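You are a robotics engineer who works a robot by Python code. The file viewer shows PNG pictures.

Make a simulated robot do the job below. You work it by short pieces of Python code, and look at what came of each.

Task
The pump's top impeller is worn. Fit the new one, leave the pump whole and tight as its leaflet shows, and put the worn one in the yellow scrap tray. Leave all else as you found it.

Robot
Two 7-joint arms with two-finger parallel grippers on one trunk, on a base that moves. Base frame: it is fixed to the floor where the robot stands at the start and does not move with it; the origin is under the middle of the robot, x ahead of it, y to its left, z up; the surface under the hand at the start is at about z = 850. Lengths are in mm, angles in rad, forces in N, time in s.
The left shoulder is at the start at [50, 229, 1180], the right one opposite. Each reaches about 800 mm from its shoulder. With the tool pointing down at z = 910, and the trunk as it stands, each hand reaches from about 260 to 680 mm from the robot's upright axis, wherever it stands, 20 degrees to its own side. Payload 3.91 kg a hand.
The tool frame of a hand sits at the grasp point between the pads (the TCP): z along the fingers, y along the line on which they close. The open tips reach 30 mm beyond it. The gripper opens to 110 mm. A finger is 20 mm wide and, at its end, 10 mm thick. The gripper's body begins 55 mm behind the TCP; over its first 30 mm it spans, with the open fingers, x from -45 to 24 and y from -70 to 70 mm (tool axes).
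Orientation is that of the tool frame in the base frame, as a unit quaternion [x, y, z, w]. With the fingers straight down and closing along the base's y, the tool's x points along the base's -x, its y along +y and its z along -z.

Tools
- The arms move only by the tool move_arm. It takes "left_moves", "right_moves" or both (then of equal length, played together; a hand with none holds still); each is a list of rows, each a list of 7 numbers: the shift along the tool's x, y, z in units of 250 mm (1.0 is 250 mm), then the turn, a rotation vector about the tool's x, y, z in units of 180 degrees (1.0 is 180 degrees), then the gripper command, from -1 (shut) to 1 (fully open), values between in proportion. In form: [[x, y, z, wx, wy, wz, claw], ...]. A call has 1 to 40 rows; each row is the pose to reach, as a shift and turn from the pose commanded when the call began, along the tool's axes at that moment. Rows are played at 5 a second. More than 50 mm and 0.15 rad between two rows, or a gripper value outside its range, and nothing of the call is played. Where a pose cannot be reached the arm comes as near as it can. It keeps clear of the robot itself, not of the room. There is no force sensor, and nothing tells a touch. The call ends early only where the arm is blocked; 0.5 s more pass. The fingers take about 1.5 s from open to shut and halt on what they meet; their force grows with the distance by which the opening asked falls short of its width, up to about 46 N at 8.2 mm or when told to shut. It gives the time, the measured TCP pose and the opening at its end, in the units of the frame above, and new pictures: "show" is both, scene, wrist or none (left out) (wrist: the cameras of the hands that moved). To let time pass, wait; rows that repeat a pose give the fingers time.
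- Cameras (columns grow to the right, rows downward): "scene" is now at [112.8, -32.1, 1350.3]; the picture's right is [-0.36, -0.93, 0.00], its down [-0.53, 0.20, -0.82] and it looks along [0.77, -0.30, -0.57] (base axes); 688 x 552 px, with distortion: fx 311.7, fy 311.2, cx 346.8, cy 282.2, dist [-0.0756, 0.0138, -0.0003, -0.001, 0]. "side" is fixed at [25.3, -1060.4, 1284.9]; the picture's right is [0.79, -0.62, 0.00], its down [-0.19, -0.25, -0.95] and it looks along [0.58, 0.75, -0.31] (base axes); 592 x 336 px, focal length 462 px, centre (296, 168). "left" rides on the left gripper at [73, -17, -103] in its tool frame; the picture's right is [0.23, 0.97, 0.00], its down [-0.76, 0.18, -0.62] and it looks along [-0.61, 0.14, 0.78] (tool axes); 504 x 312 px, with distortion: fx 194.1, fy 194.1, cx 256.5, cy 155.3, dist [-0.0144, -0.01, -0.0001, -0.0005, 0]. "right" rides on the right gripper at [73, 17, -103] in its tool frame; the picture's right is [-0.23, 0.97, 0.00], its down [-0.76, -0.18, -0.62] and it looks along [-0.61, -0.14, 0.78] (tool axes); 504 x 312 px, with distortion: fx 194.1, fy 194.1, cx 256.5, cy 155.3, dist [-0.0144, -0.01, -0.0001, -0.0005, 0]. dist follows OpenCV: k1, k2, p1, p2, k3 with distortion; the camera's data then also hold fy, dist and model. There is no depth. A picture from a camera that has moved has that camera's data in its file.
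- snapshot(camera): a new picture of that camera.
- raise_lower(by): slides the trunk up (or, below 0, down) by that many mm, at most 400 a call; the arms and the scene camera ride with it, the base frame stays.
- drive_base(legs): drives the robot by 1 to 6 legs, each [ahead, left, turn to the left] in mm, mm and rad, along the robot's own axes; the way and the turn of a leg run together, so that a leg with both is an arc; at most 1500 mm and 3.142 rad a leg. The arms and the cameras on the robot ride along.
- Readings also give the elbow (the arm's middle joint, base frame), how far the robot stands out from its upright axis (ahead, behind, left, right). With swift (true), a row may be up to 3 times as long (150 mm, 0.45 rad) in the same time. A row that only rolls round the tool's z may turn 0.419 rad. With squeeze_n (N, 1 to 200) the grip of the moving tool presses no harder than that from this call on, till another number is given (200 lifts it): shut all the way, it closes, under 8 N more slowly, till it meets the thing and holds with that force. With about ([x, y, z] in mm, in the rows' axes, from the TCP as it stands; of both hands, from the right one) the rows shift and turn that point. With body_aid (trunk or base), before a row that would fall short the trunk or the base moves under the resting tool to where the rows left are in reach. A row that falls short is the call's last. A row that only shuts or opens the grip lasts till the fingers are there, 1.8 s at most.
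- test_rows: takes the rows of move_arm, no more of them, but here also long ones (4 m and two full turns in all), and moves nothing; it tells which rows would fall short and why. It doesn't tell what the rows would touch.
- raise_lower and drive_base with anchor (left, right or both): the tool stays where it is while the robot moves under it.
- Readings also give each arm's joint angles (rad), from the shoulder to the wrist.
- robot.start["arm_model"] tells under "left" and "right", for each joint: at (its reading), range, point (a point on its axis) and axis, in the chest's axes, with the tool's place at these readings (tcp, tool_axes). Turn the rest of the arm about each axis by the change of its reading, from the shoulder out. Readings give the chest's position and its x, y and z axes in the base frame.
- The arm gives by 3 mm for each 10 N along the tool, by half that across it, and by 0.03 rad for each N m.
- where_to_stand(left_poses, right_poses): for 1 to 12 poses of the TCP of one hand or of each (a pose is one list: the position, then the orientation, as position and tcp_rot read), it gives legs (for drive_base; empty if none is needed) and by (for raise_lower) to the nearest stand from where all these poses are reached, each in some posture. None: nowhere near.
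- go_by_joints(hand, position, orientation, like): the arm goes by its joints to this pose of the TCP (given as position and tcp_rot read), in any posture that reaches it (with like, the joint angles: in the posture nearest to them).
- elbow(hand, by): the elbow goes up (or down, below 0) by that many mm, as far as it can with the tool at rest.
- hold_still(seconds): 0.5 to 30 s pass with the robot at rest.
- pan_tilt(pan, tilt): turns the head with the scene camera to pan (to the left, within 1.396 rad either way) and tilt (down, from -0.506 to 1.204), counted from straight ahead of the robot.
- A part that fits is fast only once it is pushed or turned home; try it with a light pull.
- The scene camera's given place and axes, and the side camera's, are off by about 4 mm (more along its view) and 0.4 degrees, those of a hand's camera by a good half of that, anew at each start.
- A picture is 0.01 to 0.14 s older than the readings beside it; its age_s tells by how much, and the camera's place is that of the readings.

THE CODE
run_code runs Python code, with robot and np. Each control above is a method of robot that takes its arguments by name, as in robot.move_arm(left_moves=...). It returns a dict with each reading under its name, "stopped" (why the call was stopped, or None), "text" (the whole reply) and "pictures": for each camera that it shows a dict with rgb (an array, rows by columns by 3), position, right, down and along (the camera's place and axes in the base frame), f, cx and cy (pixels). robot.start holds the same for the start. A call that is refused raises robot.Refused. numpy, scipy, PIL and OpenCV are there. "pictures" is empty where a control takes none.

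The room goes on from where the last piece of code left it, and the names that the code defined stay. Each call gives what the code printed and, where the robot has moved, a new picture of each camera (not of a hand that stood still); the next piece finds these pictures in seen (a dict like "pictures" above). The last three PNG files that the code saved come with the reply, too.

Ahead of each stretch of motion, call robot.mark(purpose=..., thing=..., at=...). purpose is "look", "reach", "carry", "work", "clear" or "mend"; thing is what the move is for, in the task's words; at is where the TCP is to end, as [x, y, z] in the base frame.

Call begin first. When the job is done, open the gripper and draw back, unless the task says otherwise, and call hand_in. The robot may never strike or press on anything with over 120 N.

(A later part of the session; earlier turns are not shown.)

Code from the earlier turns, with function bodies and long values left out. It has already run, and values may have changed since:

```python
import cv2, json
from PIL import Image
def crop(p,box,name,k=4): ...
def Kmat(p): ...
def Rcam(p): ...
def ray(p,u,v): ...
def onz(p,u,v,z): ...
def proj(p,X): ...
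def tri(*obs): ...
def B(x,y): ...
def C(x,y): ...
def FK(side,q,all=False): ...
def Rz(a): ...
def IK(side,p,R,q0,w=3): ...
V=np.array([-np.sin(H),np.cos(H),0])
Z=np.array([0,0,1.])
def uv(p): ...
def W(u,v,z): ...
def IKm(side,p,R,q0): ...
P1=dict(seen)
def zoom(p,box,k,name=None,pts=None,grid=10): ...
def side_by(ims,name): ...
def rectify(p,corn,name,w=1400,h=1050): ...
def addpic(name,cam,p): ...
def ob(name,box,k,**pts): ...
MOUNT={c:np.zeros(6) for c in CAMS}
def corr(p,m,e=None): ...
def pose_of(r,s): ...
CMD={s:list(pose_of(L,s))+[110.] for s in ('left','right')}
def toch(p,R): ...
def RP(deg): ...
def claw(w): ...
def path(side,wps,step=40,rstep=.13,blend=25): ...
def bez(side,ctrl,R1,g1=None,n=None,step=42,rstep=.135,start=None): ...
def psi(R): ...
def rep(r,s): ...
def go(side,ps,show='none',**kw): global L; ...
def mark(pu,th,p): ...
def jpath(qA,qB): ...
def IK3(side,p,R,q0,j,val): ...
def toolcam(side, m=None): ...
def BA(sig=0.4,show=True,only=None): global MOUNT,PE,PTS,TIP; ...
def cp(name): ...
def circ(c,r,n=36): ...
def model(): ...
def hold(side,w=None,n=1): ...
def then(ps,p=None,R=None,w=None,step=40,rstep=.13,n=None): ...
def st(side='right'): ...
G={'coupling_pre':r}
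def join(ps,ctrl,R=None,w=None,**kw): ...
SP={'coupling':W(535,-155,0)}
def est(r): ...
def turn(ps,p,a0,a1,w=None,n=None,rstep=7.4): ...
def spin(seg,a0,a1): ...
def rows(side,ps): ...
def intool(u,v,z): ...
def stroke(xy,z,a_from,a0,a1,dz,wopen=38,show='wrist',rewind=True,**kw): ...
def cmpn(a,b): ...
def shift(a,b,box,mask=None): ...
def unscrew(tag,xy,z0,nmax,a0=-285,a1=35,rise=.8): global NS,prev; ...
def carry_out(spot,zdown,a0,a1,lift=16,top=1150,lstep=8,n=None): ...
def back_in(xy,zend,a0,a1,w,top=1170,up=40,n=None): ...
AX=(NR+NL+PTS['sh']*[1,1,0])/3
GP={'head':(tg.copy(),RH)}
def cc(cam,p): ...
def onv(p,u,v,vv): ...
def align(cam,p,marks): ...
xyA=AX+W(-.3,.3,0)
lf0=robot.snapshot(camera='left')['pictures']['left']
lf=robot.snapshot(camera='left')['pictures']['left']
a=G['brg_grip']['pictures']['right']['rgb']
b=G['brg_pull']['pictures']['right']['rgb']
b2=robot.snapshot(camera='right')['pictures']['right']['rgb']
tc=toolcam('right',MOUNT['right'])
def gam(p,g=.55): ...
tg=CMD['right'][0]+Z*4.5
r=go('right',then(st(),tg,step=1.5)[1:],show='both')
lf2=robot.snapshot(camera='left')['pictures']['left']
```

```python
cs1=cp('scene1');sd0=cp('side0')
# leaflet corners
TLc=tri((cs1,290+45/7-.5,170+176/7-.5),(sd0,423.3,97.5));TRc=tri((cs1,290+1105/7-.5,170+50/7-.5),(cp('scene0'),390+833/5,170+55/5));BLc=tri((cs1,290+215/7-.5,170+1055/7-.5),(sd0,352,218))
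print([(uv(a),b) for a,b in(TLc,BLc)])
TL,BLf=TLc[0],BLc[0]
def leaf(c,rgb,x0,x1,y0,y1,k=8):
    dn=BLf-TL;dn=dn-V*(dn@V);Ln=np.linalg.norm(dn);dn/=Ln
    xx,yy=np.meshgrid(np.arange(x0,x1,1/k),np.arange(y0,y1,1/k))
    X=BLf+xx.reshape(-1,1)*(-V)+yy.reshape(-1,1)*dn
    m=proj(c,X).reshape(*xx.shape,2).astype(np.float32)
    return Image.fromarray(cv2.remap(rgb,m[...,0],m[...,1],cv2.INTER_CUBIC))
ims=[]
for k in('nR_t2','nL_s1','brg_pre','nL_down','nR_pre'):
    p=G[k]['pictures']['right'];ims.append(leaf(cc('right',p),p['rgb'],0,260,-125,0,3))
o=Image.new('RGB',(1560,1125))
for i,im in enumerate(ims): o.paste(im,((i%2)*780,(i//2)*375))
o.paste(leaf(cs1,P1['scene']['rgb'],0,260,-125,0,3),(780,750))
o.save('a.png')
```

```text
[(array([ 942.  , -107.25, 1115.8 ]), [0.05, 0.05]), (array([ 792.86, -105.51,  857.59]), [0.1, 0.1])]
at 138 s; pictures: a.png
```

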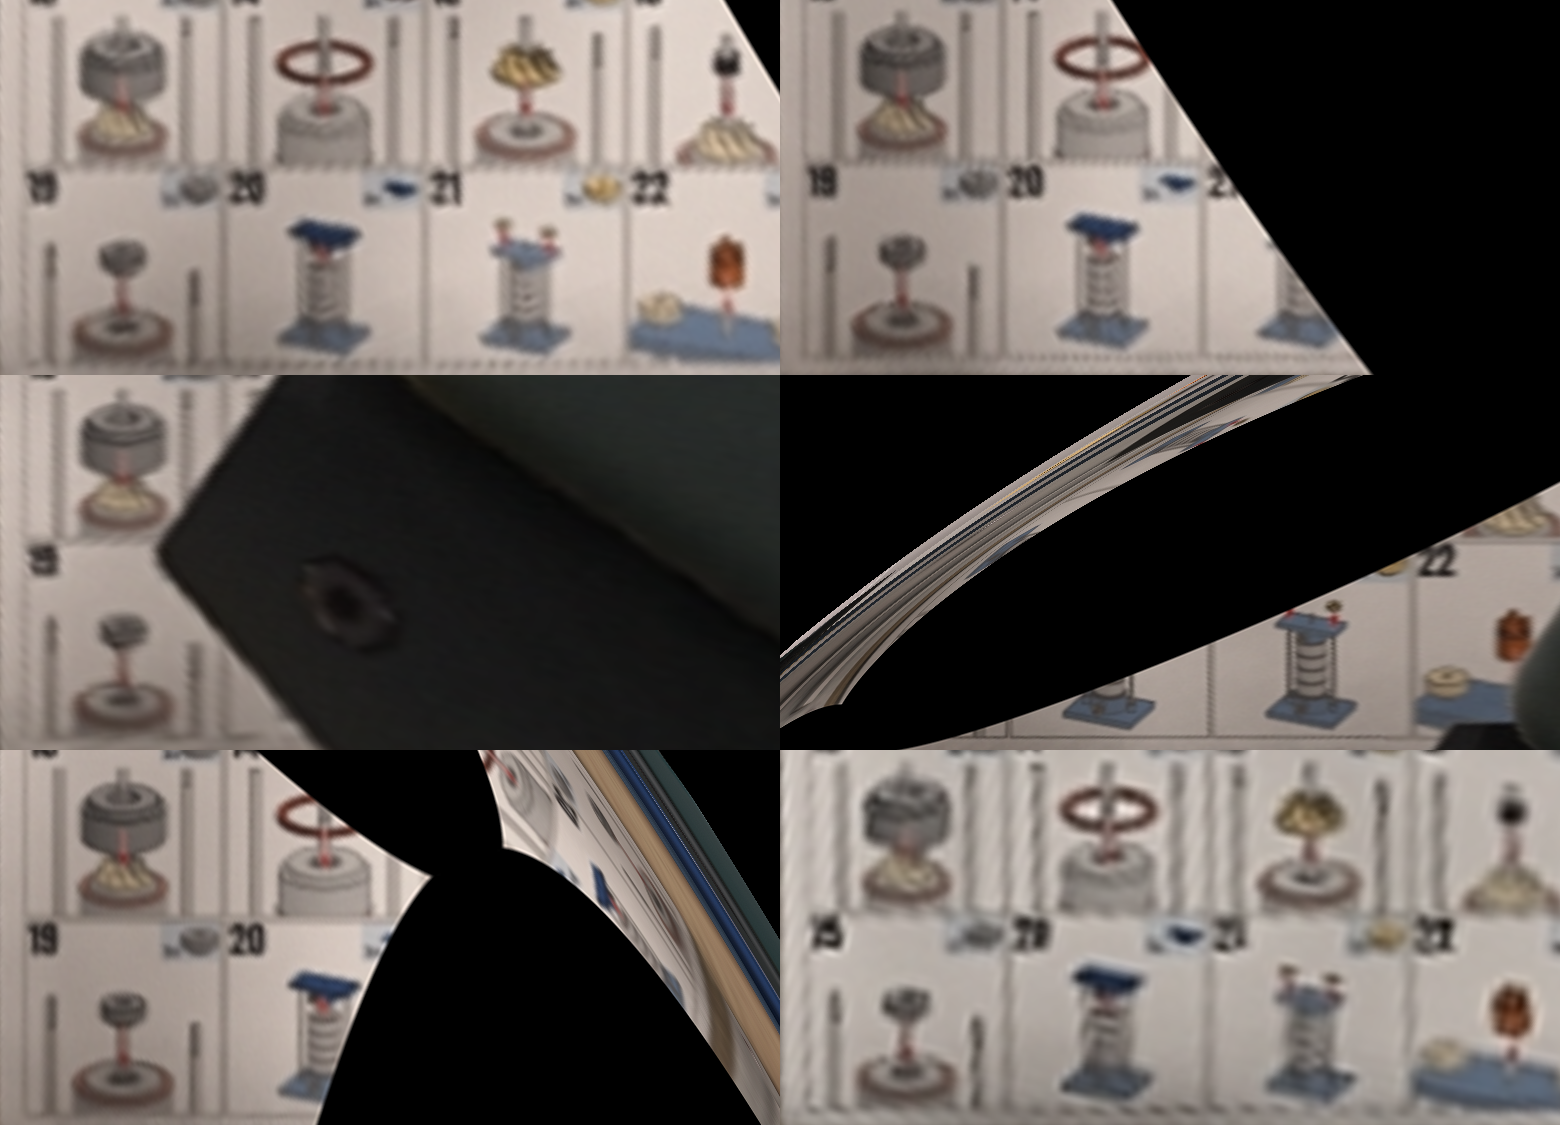

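```python
xyA=AX+W(0,0,0)
mark("mend","shaft nut",xyA+Z*1048.5)
ps=then(st(),w=36);ps=turn(ps,xyA+Z*1048.5,-90,-122,n=4);ps=turn(ps,xyA+Z*1048.5,-122,-282,rstep=21)
t=robot.test_rows(right_moves=rows('right',ps[1:]))['text'];print(t);assert 'every row' in t
r=go('right',ps[1:],show='both');G['sn_pre']=r;print(uv(est(r)[0]));print([l for l in r['text'].split('\n') if 'allow' in l])
lf0=robot.snapshot(camera='left')['pictures']['left']
side_by([zoom(gam(r['pictures']['right'],.7),(210,70,300,170),8),zoom(gam(lf0,.7),(235,45,300,110),12)],'a.png')
```

```text
every row is in reach
right t 141.5 uvz [ 630.52   19.32 1048.  ] cmd [ 629.98   18.39 1048.5 ] err [ 0.54  0.93 -0.5 ] rot err mrad [ 3.08 -2.55 -1.5 ] w 35.5 q [1.848, 0.314, -1.777, 1.442, -1.293, 1.489, 2.869] stopped None
[ 629.99   19.04 1048.09]
["right joints allow a turn about the tool's z of: [0.175, -5.76]"]
at 142 s; pictures: scene, right, left, side, a.png
```

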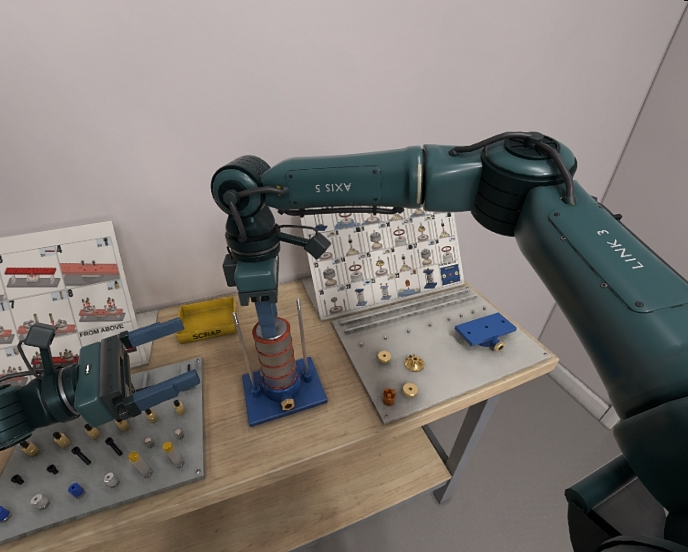

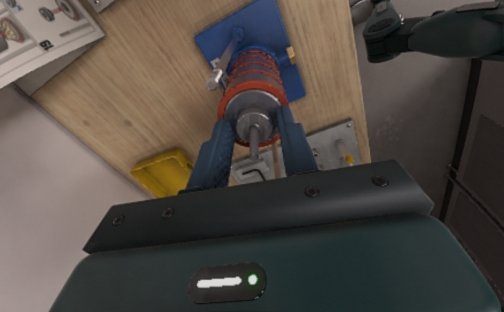

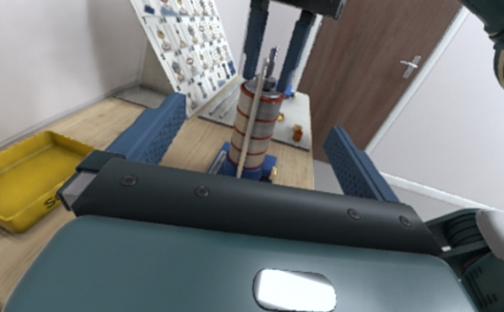

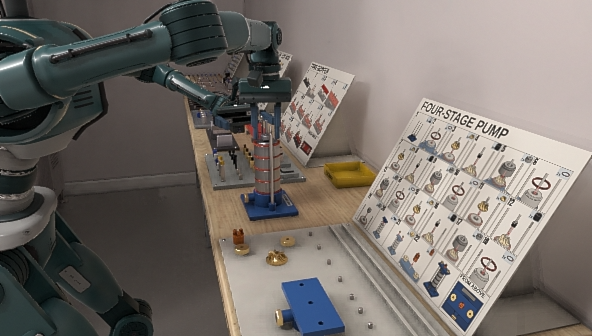

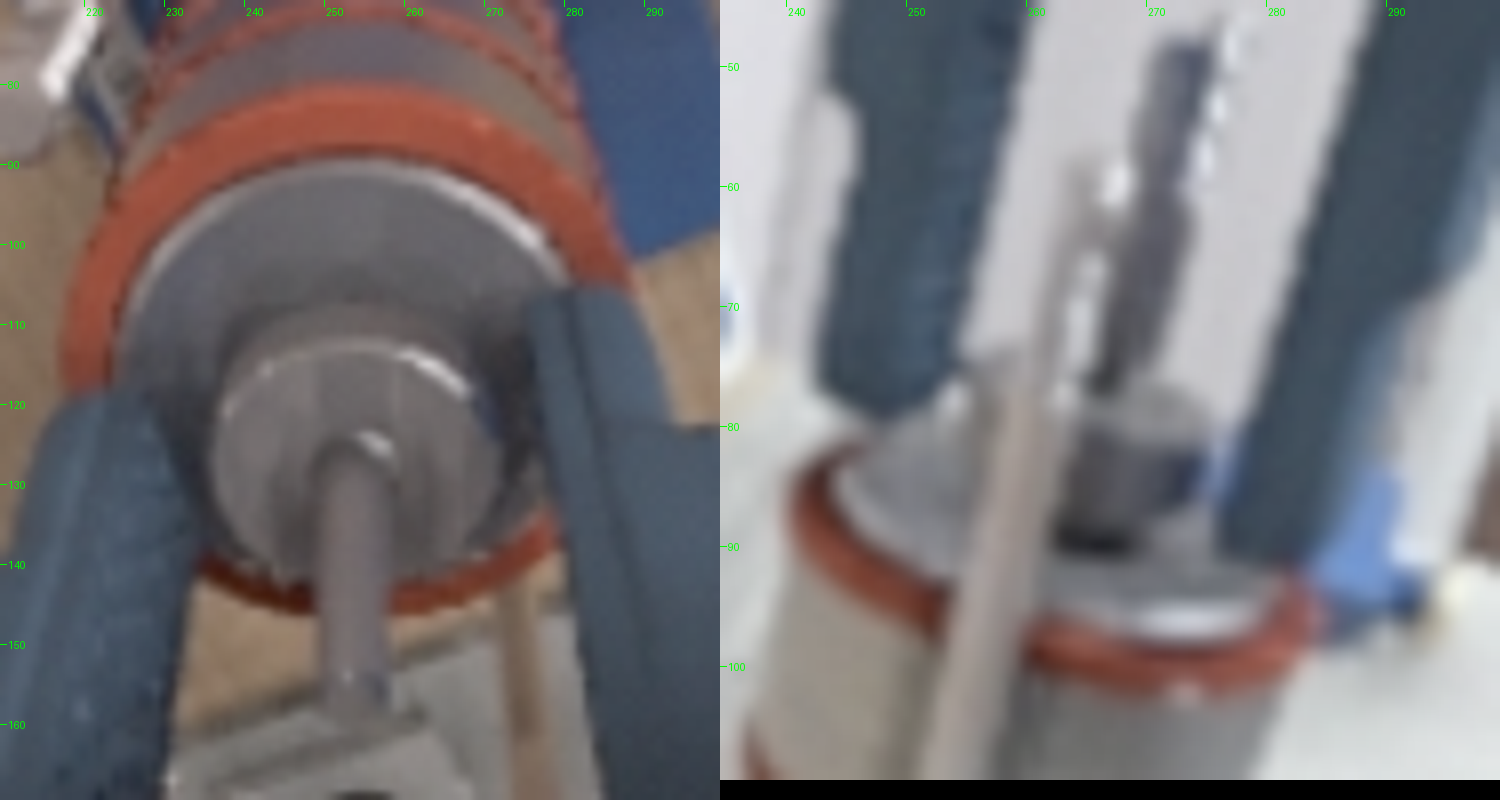

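```python
mark("work","shaft nut",xyA+Z*1056)
r=stroke(xyA,1048.5,None,-282,38,2.0,rewind=False,show='both');G['sn_s1']=r;prev=r;NS=1
lf=robot.snapshot(camera='left')['pictures']['left']
side_by([zoom(gam(G[k]['pictures']['right'],.7),(215,80,295,165),9) for k in('sn_pre','sn_s1')],'a.png')
side_by([zoom(gam(p,.7),(235,45,300,110),11) for p in(lf0,lf)],'b.png')
```

```text
right t 145.6 uvz [ 630.35   19.46 1049.5 ] cmd [ 629.98   18.39 1050.5 ] err [ 0.37  1.07 -1.  ] rot err mrad [-0.72 -2.74  0.58] w 25.0 q [1.663, 0.325, -1.517, 1.442, -1.496, 1.667, -2.686] stopped None
est [ 630.67   18.94 1049.18]
at 146 s; pictures: scene, right, left, side, a.png, b.png
```

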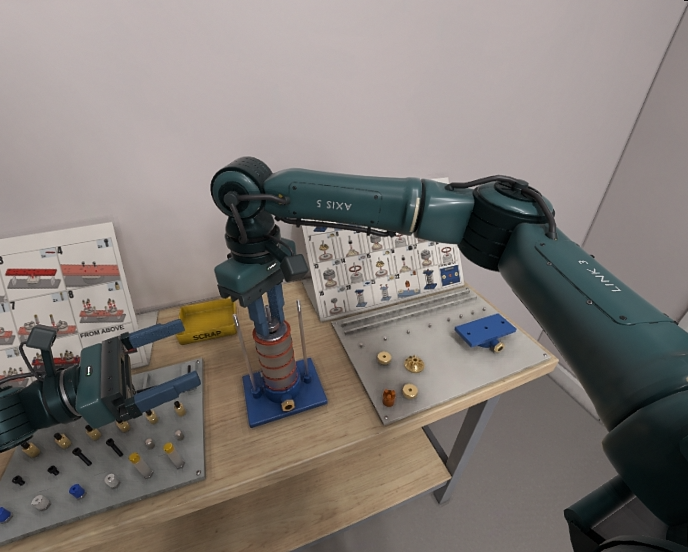

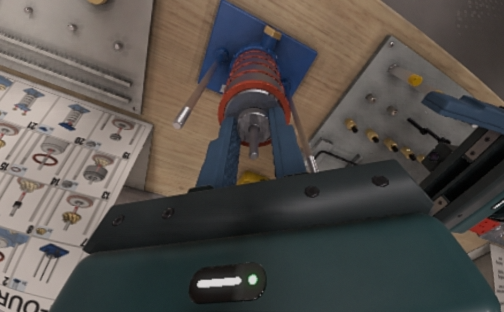

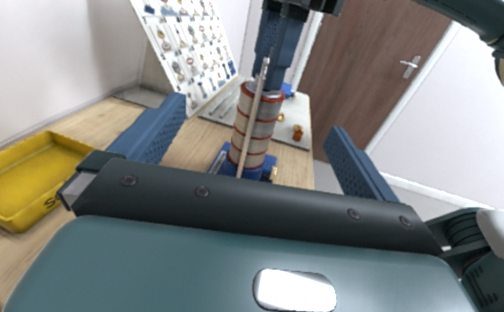

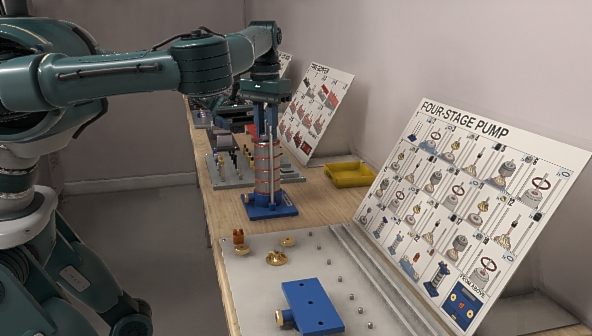

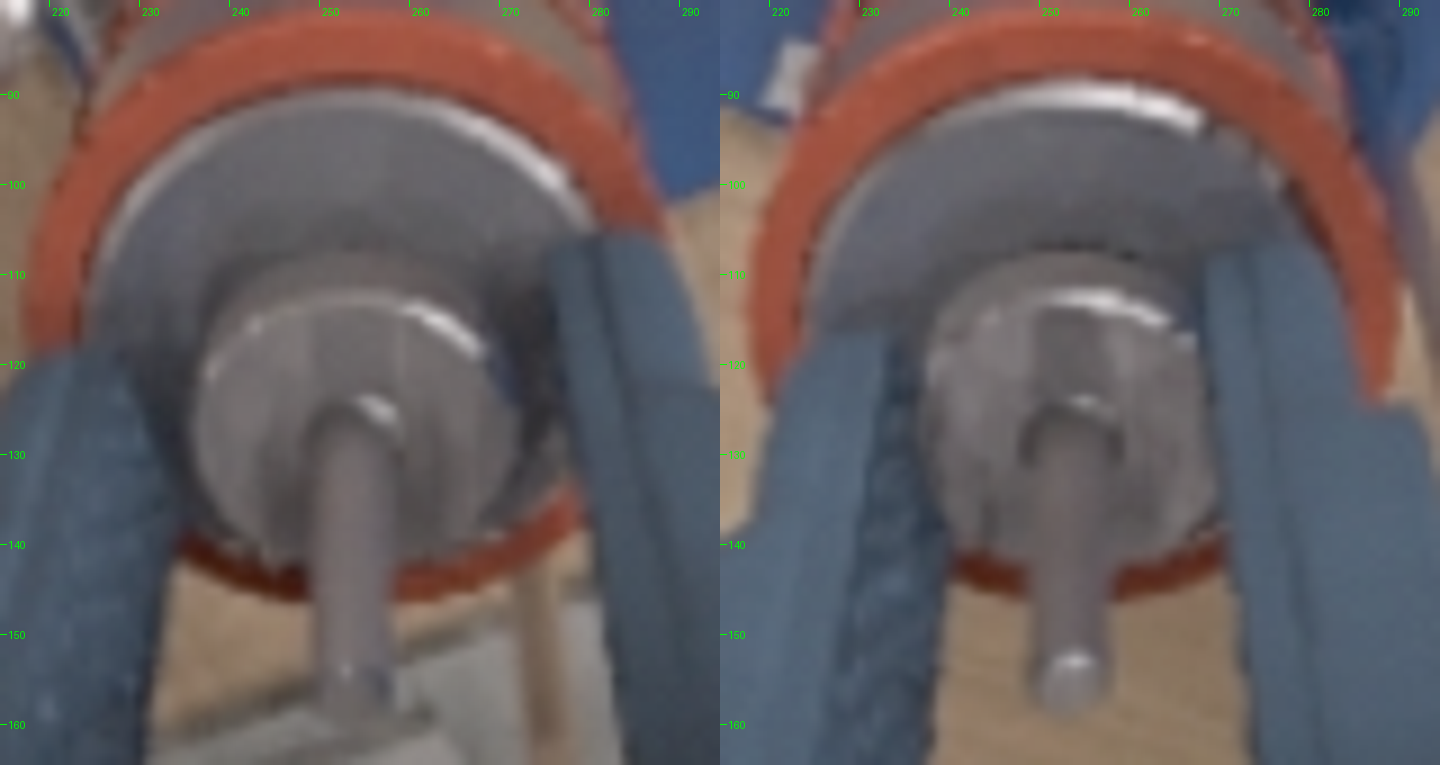

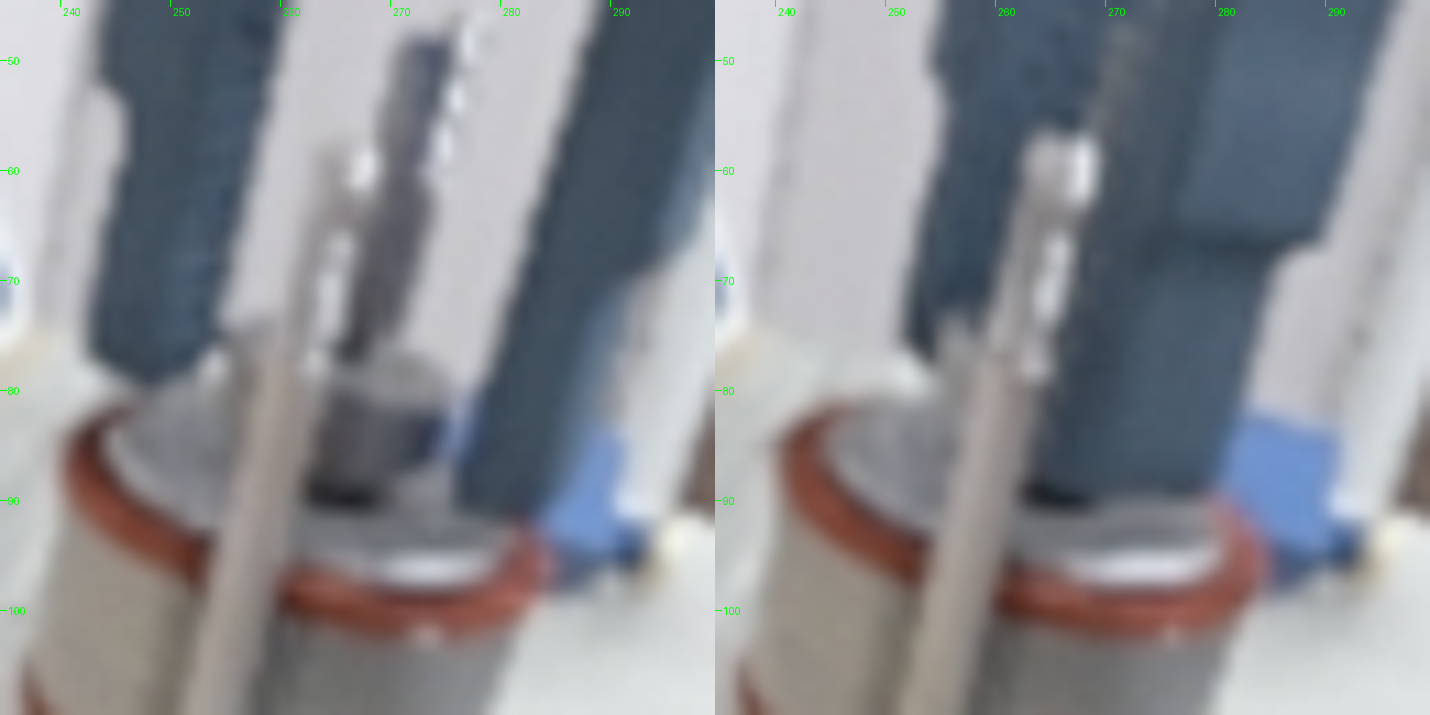

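```python
def cmpn(a,b):
    a=a['pictures']['right']['rgb'];b=b['pictures']['right']['rgb']
    print('nut rim',shift(a,b,(244,105,264,116)),'oring',shift(a,b,(238,76,270,94)),'tip',shift(a,b,(246,148,260,162)))
fr=unscrew('sn',xyA,1049.4,5,a0=-282,a1=38,rise=1.0)
side_by([zoom(gam(G[k]['pictures']['right'],.7),(215,70,295,165),8) for k in('sn_s1','sn_s%d'%NS)],'a.png')
```

```text
right t 153.5 uvz [ 630.32   17.72 1050.9 ] cmd [ 629.98   18.39 1053.9 ] err [ 0.34 -0.67 -3.  ] rot err mrad [ 1.01 -1.73  0.58] w 23.8 q [1.649, 0.325, -1.494, 1.443, -1.513, 1.679, -2.686] stopped None
est [ 630.38   17.9  1051.4 ]
nut rim [-0.37 -0.74] oring [-0.44 -1.24] tip [-0.09 -2.25]
right t 161.2 uvz [ 631.5    18.53 1051.2 ] cmd [ 629.98   18.39 1054.9 ] err [ 1.52  0.14 -3.7 ] rot err mrad [-1.73 -1.01  2.56] w 23.8 q [1.653, 0.325, -1.499, 1.443, -1.508, 1.677, -2.688] stopped None
est [ 630.65   17.97 1051.7 ]
nut rim [ 0.24 -0.02] oring [ 0.07 -0.67] tip [ 0.09 -1.26]
right t 169.1 uvz [ 631.35   18.36 1051.3 ] cmd [ 629.98   18.39 1055.9 ] err [ 1.37 -0.03 -4.6 ] rot err mrad [-1.73 -1.01  2.56] w 23.8 q [1.651, 0.325, -1.494, 1.442, -1.51, 1.684, -2.686] stopped None
est [ 630.21   18.19 1051.89]
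nut rim [0.28 0.76] oring [-0.26  0.27] tip [0.17 0.18]
right t 177.1 uvz [ 629.83   17.84 1056.8 ] cmd [ 629.98   18.39 1056.9 ] err [-0.14 -0.55 -0.1 ] rot err mrad [ 0.72  2.74 -3.39] w 23.8 q [1.658, 0.321, -1.489, 1.433, -1.499, 1.691, -2.686] stopped None
est [ 629.69   18.39 1057.07]
nut rim [-0.48 -0.35] oring [-0.47 -1.92] tip [-0.12  0.28]
free 5
at 177 s; pictures: scene, right, left, side, a.png
```

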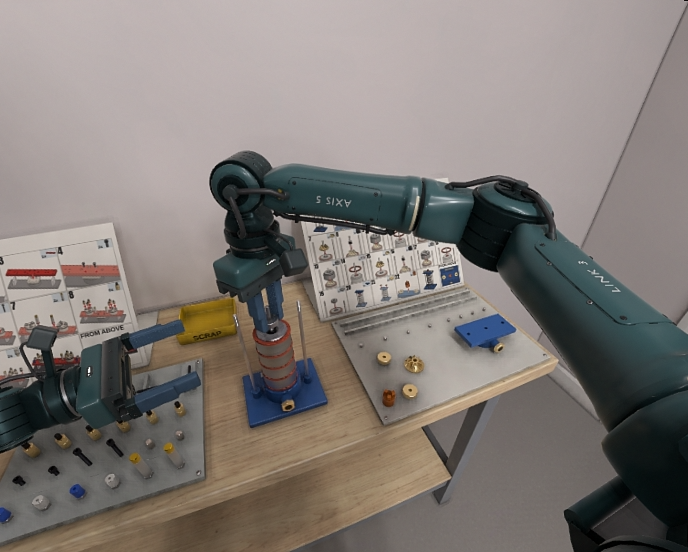

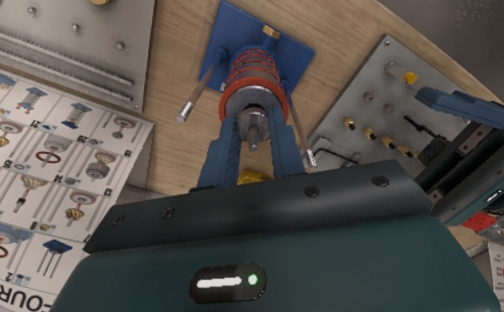

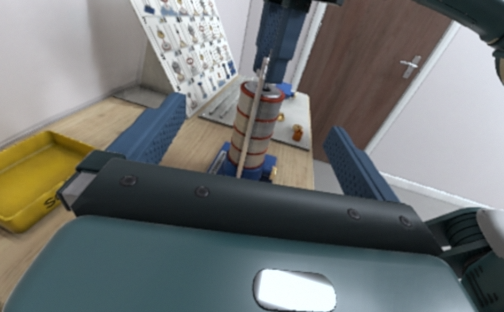

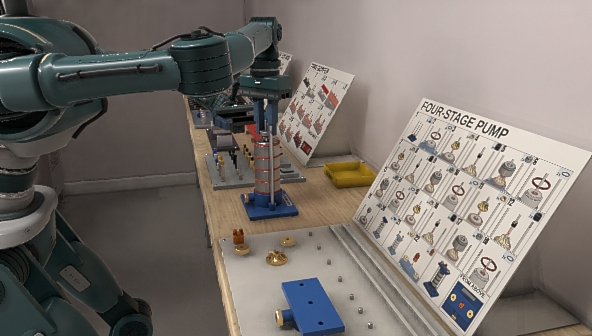

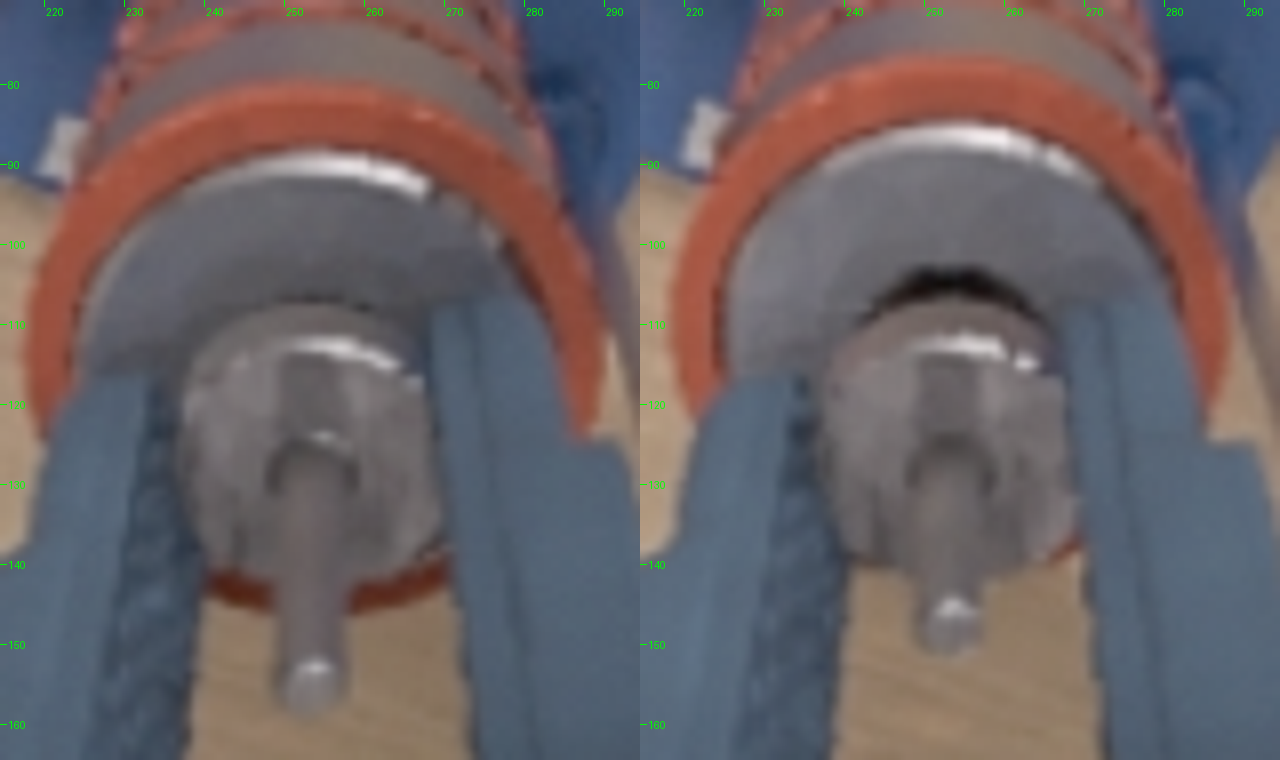

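```python
tg=xyA+Z*1110
mark("carry","shaft nut",tg)
ps=turn(st(),tg,38,-26,n=8)[1:]
r=go('right',ps,show='both');G['sn_up']=r;print(uv(est(r)[0]))
lf=robot.snapshot(camera='left')['pictures']['left'];sdp=robot.snapshot(camera='side')['pictures']['side']
side_by([zoom(gam(lf,.8),(240,10,305,100),9),zoom(gam(r['pictures']['scene'],.8),(240,275,300,350),10)],'b.png')
side_by([zoom(gam(r['pictures']['right'],.7),(215,60,295,165),8),zoom(sdp,(245,95,290,150),14)],'a.png')
```

```text
right t 179.2 uvz [ 631.1    18.69 1111.1 ] cmd [ 629.98   18.39 1110.  ] err [1.13 0.3  1.1 ] rot err mrad [4.06 1.88 1.98] w 23.8 q [1.761, 0.302, -1.464, 1.379, -1.419, 1.761, -1.59] stopped None
[ 630.81   18.83 1110.96]
at 179 s; pictures: scene, right, side, b.png, a.png
```

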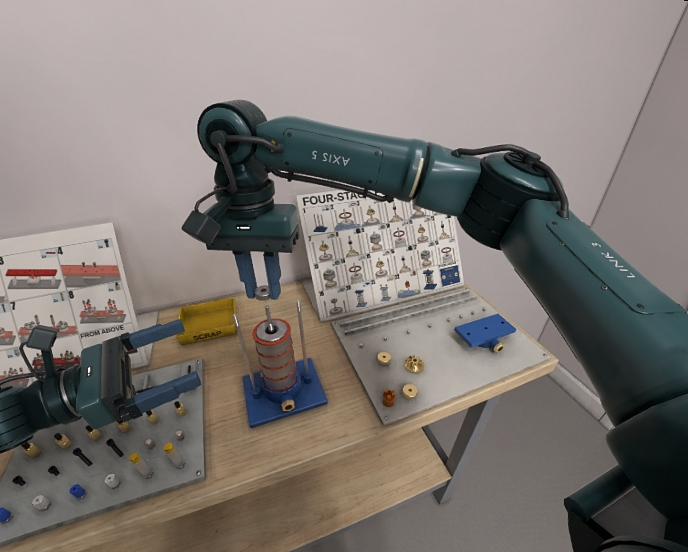

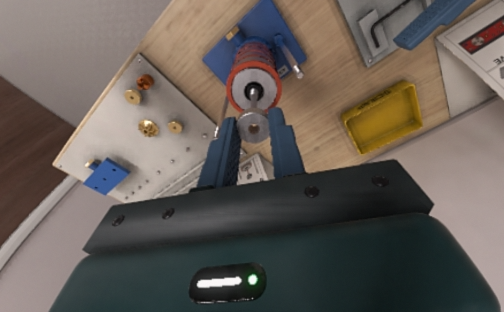

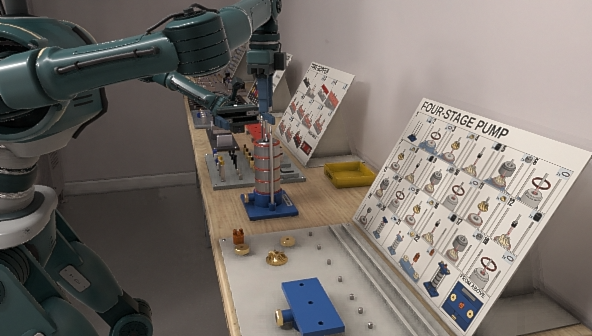

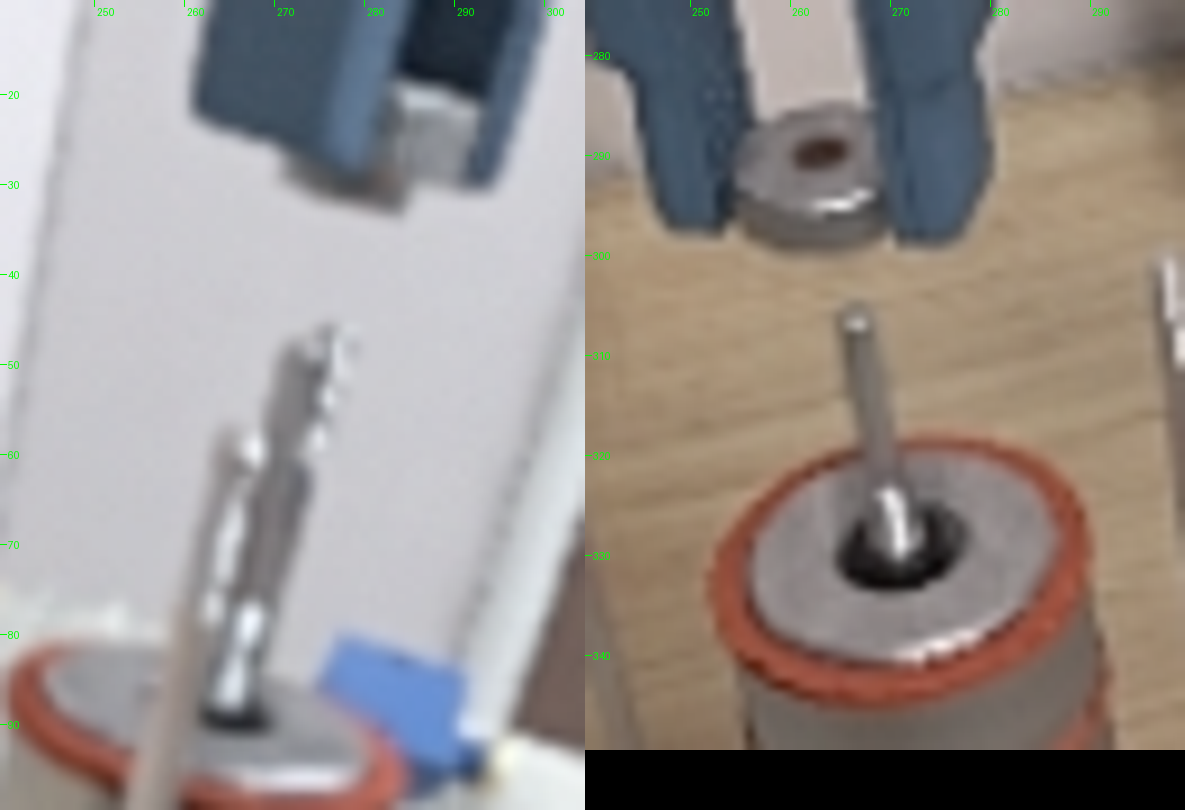

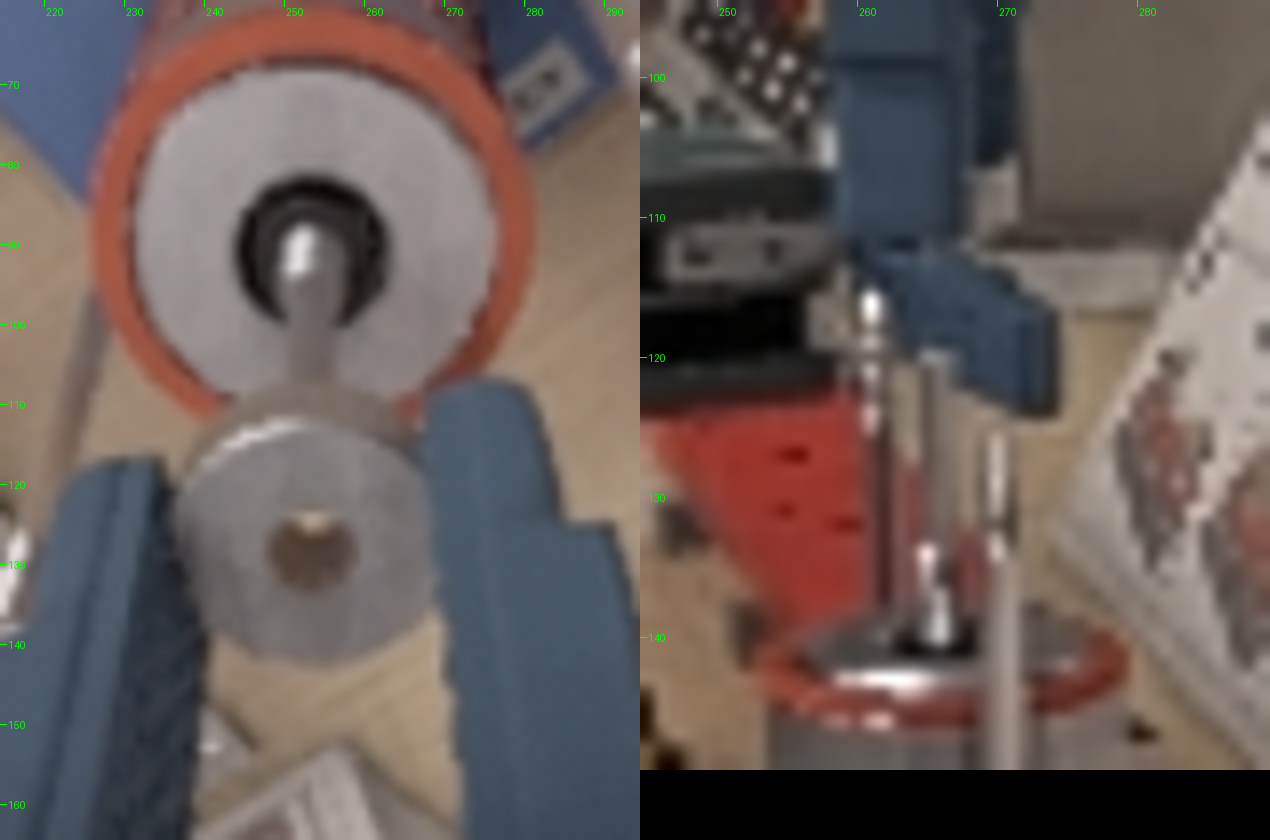

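```python
lc=cc('left',lf);print([onv(lc,*q,18.3) for q in[(270.5,29),(284.6,33.2),(273.5,47)]])
SP['sn']=W(586,-158,0);p0=CMD['right'][0]
ps=spin(bez('right',[p0+Z*15-V*40,SP['sn']+Z*1140,SP['sn']+Z*920],None,n=9),-26,-90)
for z in(900,893.5,890.3): ps=then(ps,SP['sn']+Z*z,n=1)
print([np.round(uv(x[0])).tolist() for x in ps])
mark("carry","shaft nut",ps[-1][0])
r=go('right',ps,show='wrist');G['sn_down']=r;print(uv(est(r)[0]))
zoom(r['pictures']['right'],(140,40,380,190),5,'a.png')
```

```text
[array([ 638.66,   18.3 , 1077.99]), array([ 622.28,   18.3 , 1077.93]), array([ 630.51,   18.3 , 1061.68])]
[[625.0, -16.0, 1117.0], [617.0, -50.0, 1116.0], [609.0, -82.0, 1105.0], [601.0, -110.0, 1084.0], [595.0, -130.0, 1056.0], [590.0, -144.0, 1024.0], [588.0, -152.0, 990.0], [586.0, -157.0, 955.0], [586.0, -158.0, 920.0], [586.0, -158.0, 900.0], [586.0, -158.0, 894.0], [586.0, -158.0, 890.0]]
right t 181.9 uvz [ 588.3  -158.52  892.  ] cmd [ 586.  -158.   890.3] err [ 2.3  -0.52  1.7 ] rot err mrad [-3.88 -2.22  0.76] w 23.8 q [1.424, 0.855, -1.686, 1.778, -1.717, 1.372, -0.632] stopped None
[ 588.1  -158.14  892.25]
at 182 s; pictures: scene, right, left, side, a.png
```

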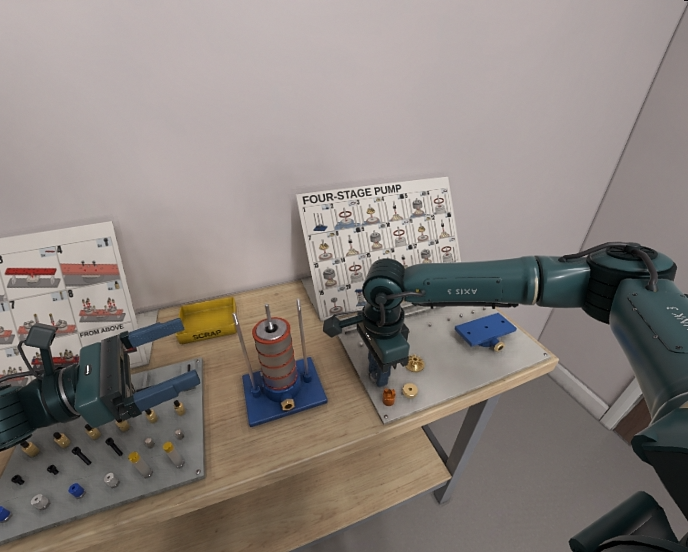

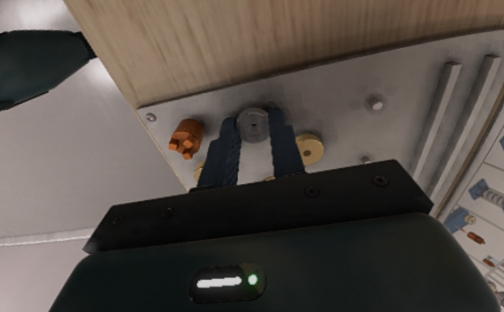

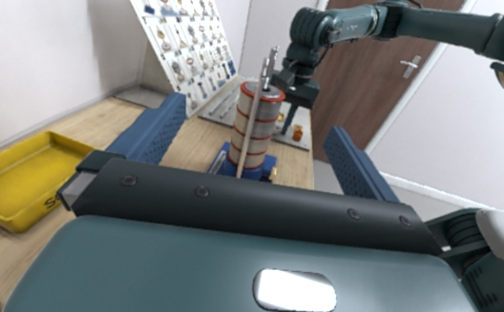

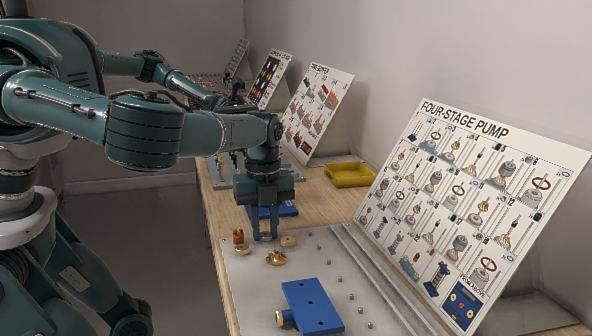

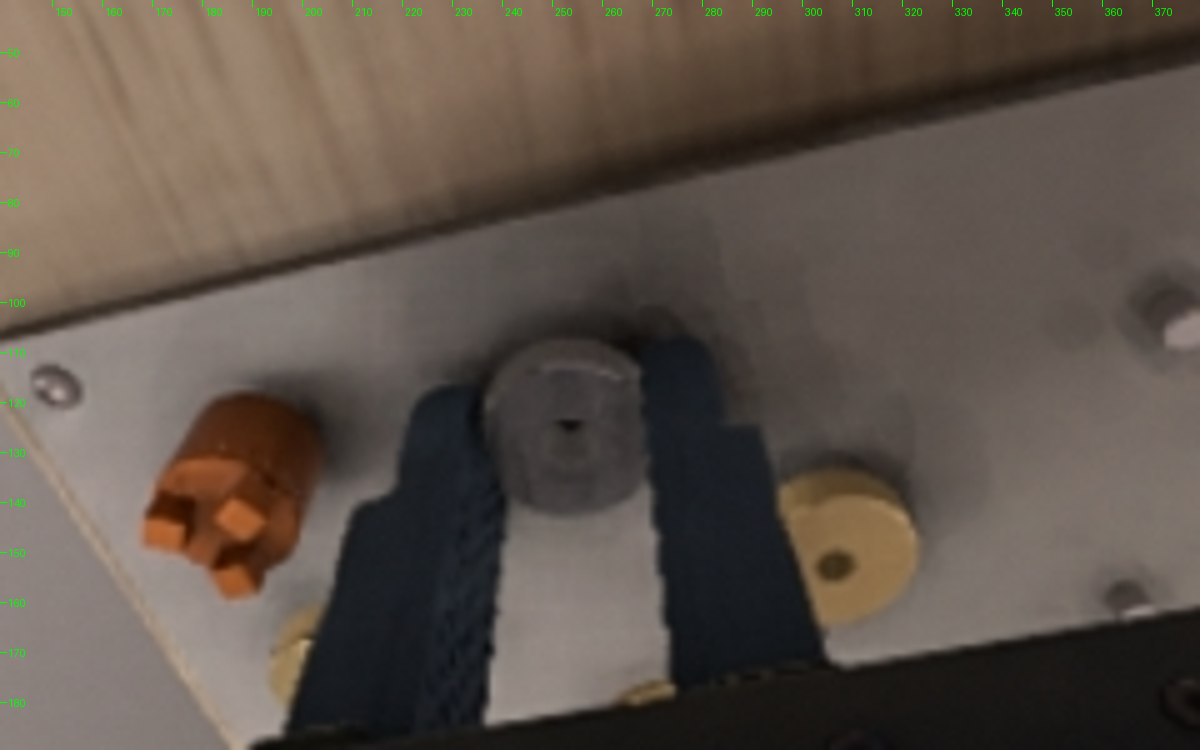

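```python
mark("clear","shaft nut",CMD['right'][0]+Z*40)
r=go('right',hold('right',35),show='wrist');G['sn_rel']=r;print(uv(est(r)[0]))
side_by([zoom(G[k]['pictures']['right'],(205,70,310,190),6) for k in('sn_down','sn_rel')],'a.png')
def to_axis(zend,w,xy=None,a1=-90,a0=-90,zh=1098,up=38,n=None,top=1185):
    xy=xyA if xy is None else xy;p0=CMD['right'][0]
    ps=then(st(),p0+Z*up,step=up/2)
    seg=bez('right',[p0*[1,1,0]+Z*1150,xy+Z*top,xy+Z*zh],None,w,start=ps[-1],step=44,n=n)
    if len(seg)<abs(a1-a0)/8: seg=bez('right',[p0*[1,1,0]+Z*1150,xy+Z*top,xy+Z*zh],None,w,start=ps[-1],n=int(np.ceil(abs(a1-a0)/8)))
    ps+=spin(seg,a0,a1)
    if zend!=zh: ps=then(ps,xy+Z*zend,step=26)
    return ps[1:]
ps=to_axis(1050,72)
print([np.round(uv(x[0])).tolist() for x in ps[2:]])
mark("reach","top casing",ps[-1][0])
r=go('right',ps,show='both');G['cas_hover']=r;print(uv(est(r)[0]))
lf=robot.snapshot(camera='left')['pictures']['left']
cl=align('left',lf,dict(sh=(273.5,47.7)))
m=np.vstack([circ(AX+Z*z,rr,36) for z,rr in[(1009,29.7),(1000,28),(990,28),(980.3,29.7)]])
side_by([zoom(r['pictures']['right'],(200,60,310,170),7),zoom(lf,(228,70,292,130),12,pts=proj(cl,m))],'b.png')
```

```text
right t 182.5 uvz [ 587.26 -156.79  890.6 ] cmd [ 586.  -158.   890.3] err [1.26 1.21 0.3 ] rot err mrad [-4.44  0.55  0.76] w 34.7 q [1.422, 0.855, -1.686, 1.777, -1.717, 1.37, -0.632] stopped None
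[ 587.69 -156.64  890.95]
[[587.0, -156.0, 972.0], [589.0, -148.0, 1015.0], [592.0, -133.0, 1056.0], [598.0, -110.0, 1093.0], [606.0, -80.0, 1123.0], [615.0, -41.0, 1140.0], [625.0, -0.0, 1135.0], [630.0, 18.0, 1098.0], [630.0, 18.0, 1074.0], [630.0, 18.0, 1050.0]]
right t 185.3 uvz [ 632.24   19.6  1047.7 ] cmd [ 629.98   18.39 1050.  ] err [ 2.27  1.21 -2.3 ] rot err mrad [-1.66  1.11  0.76] w 71.6 q [1.688, 0.319, -1.553, 1.431, -1.468, 1.641, -0.459] stopped None
[ 632.04   20.29 1048.2 ]
at 185 s; pictures: scene, right, left, side, a.png, b.png
```

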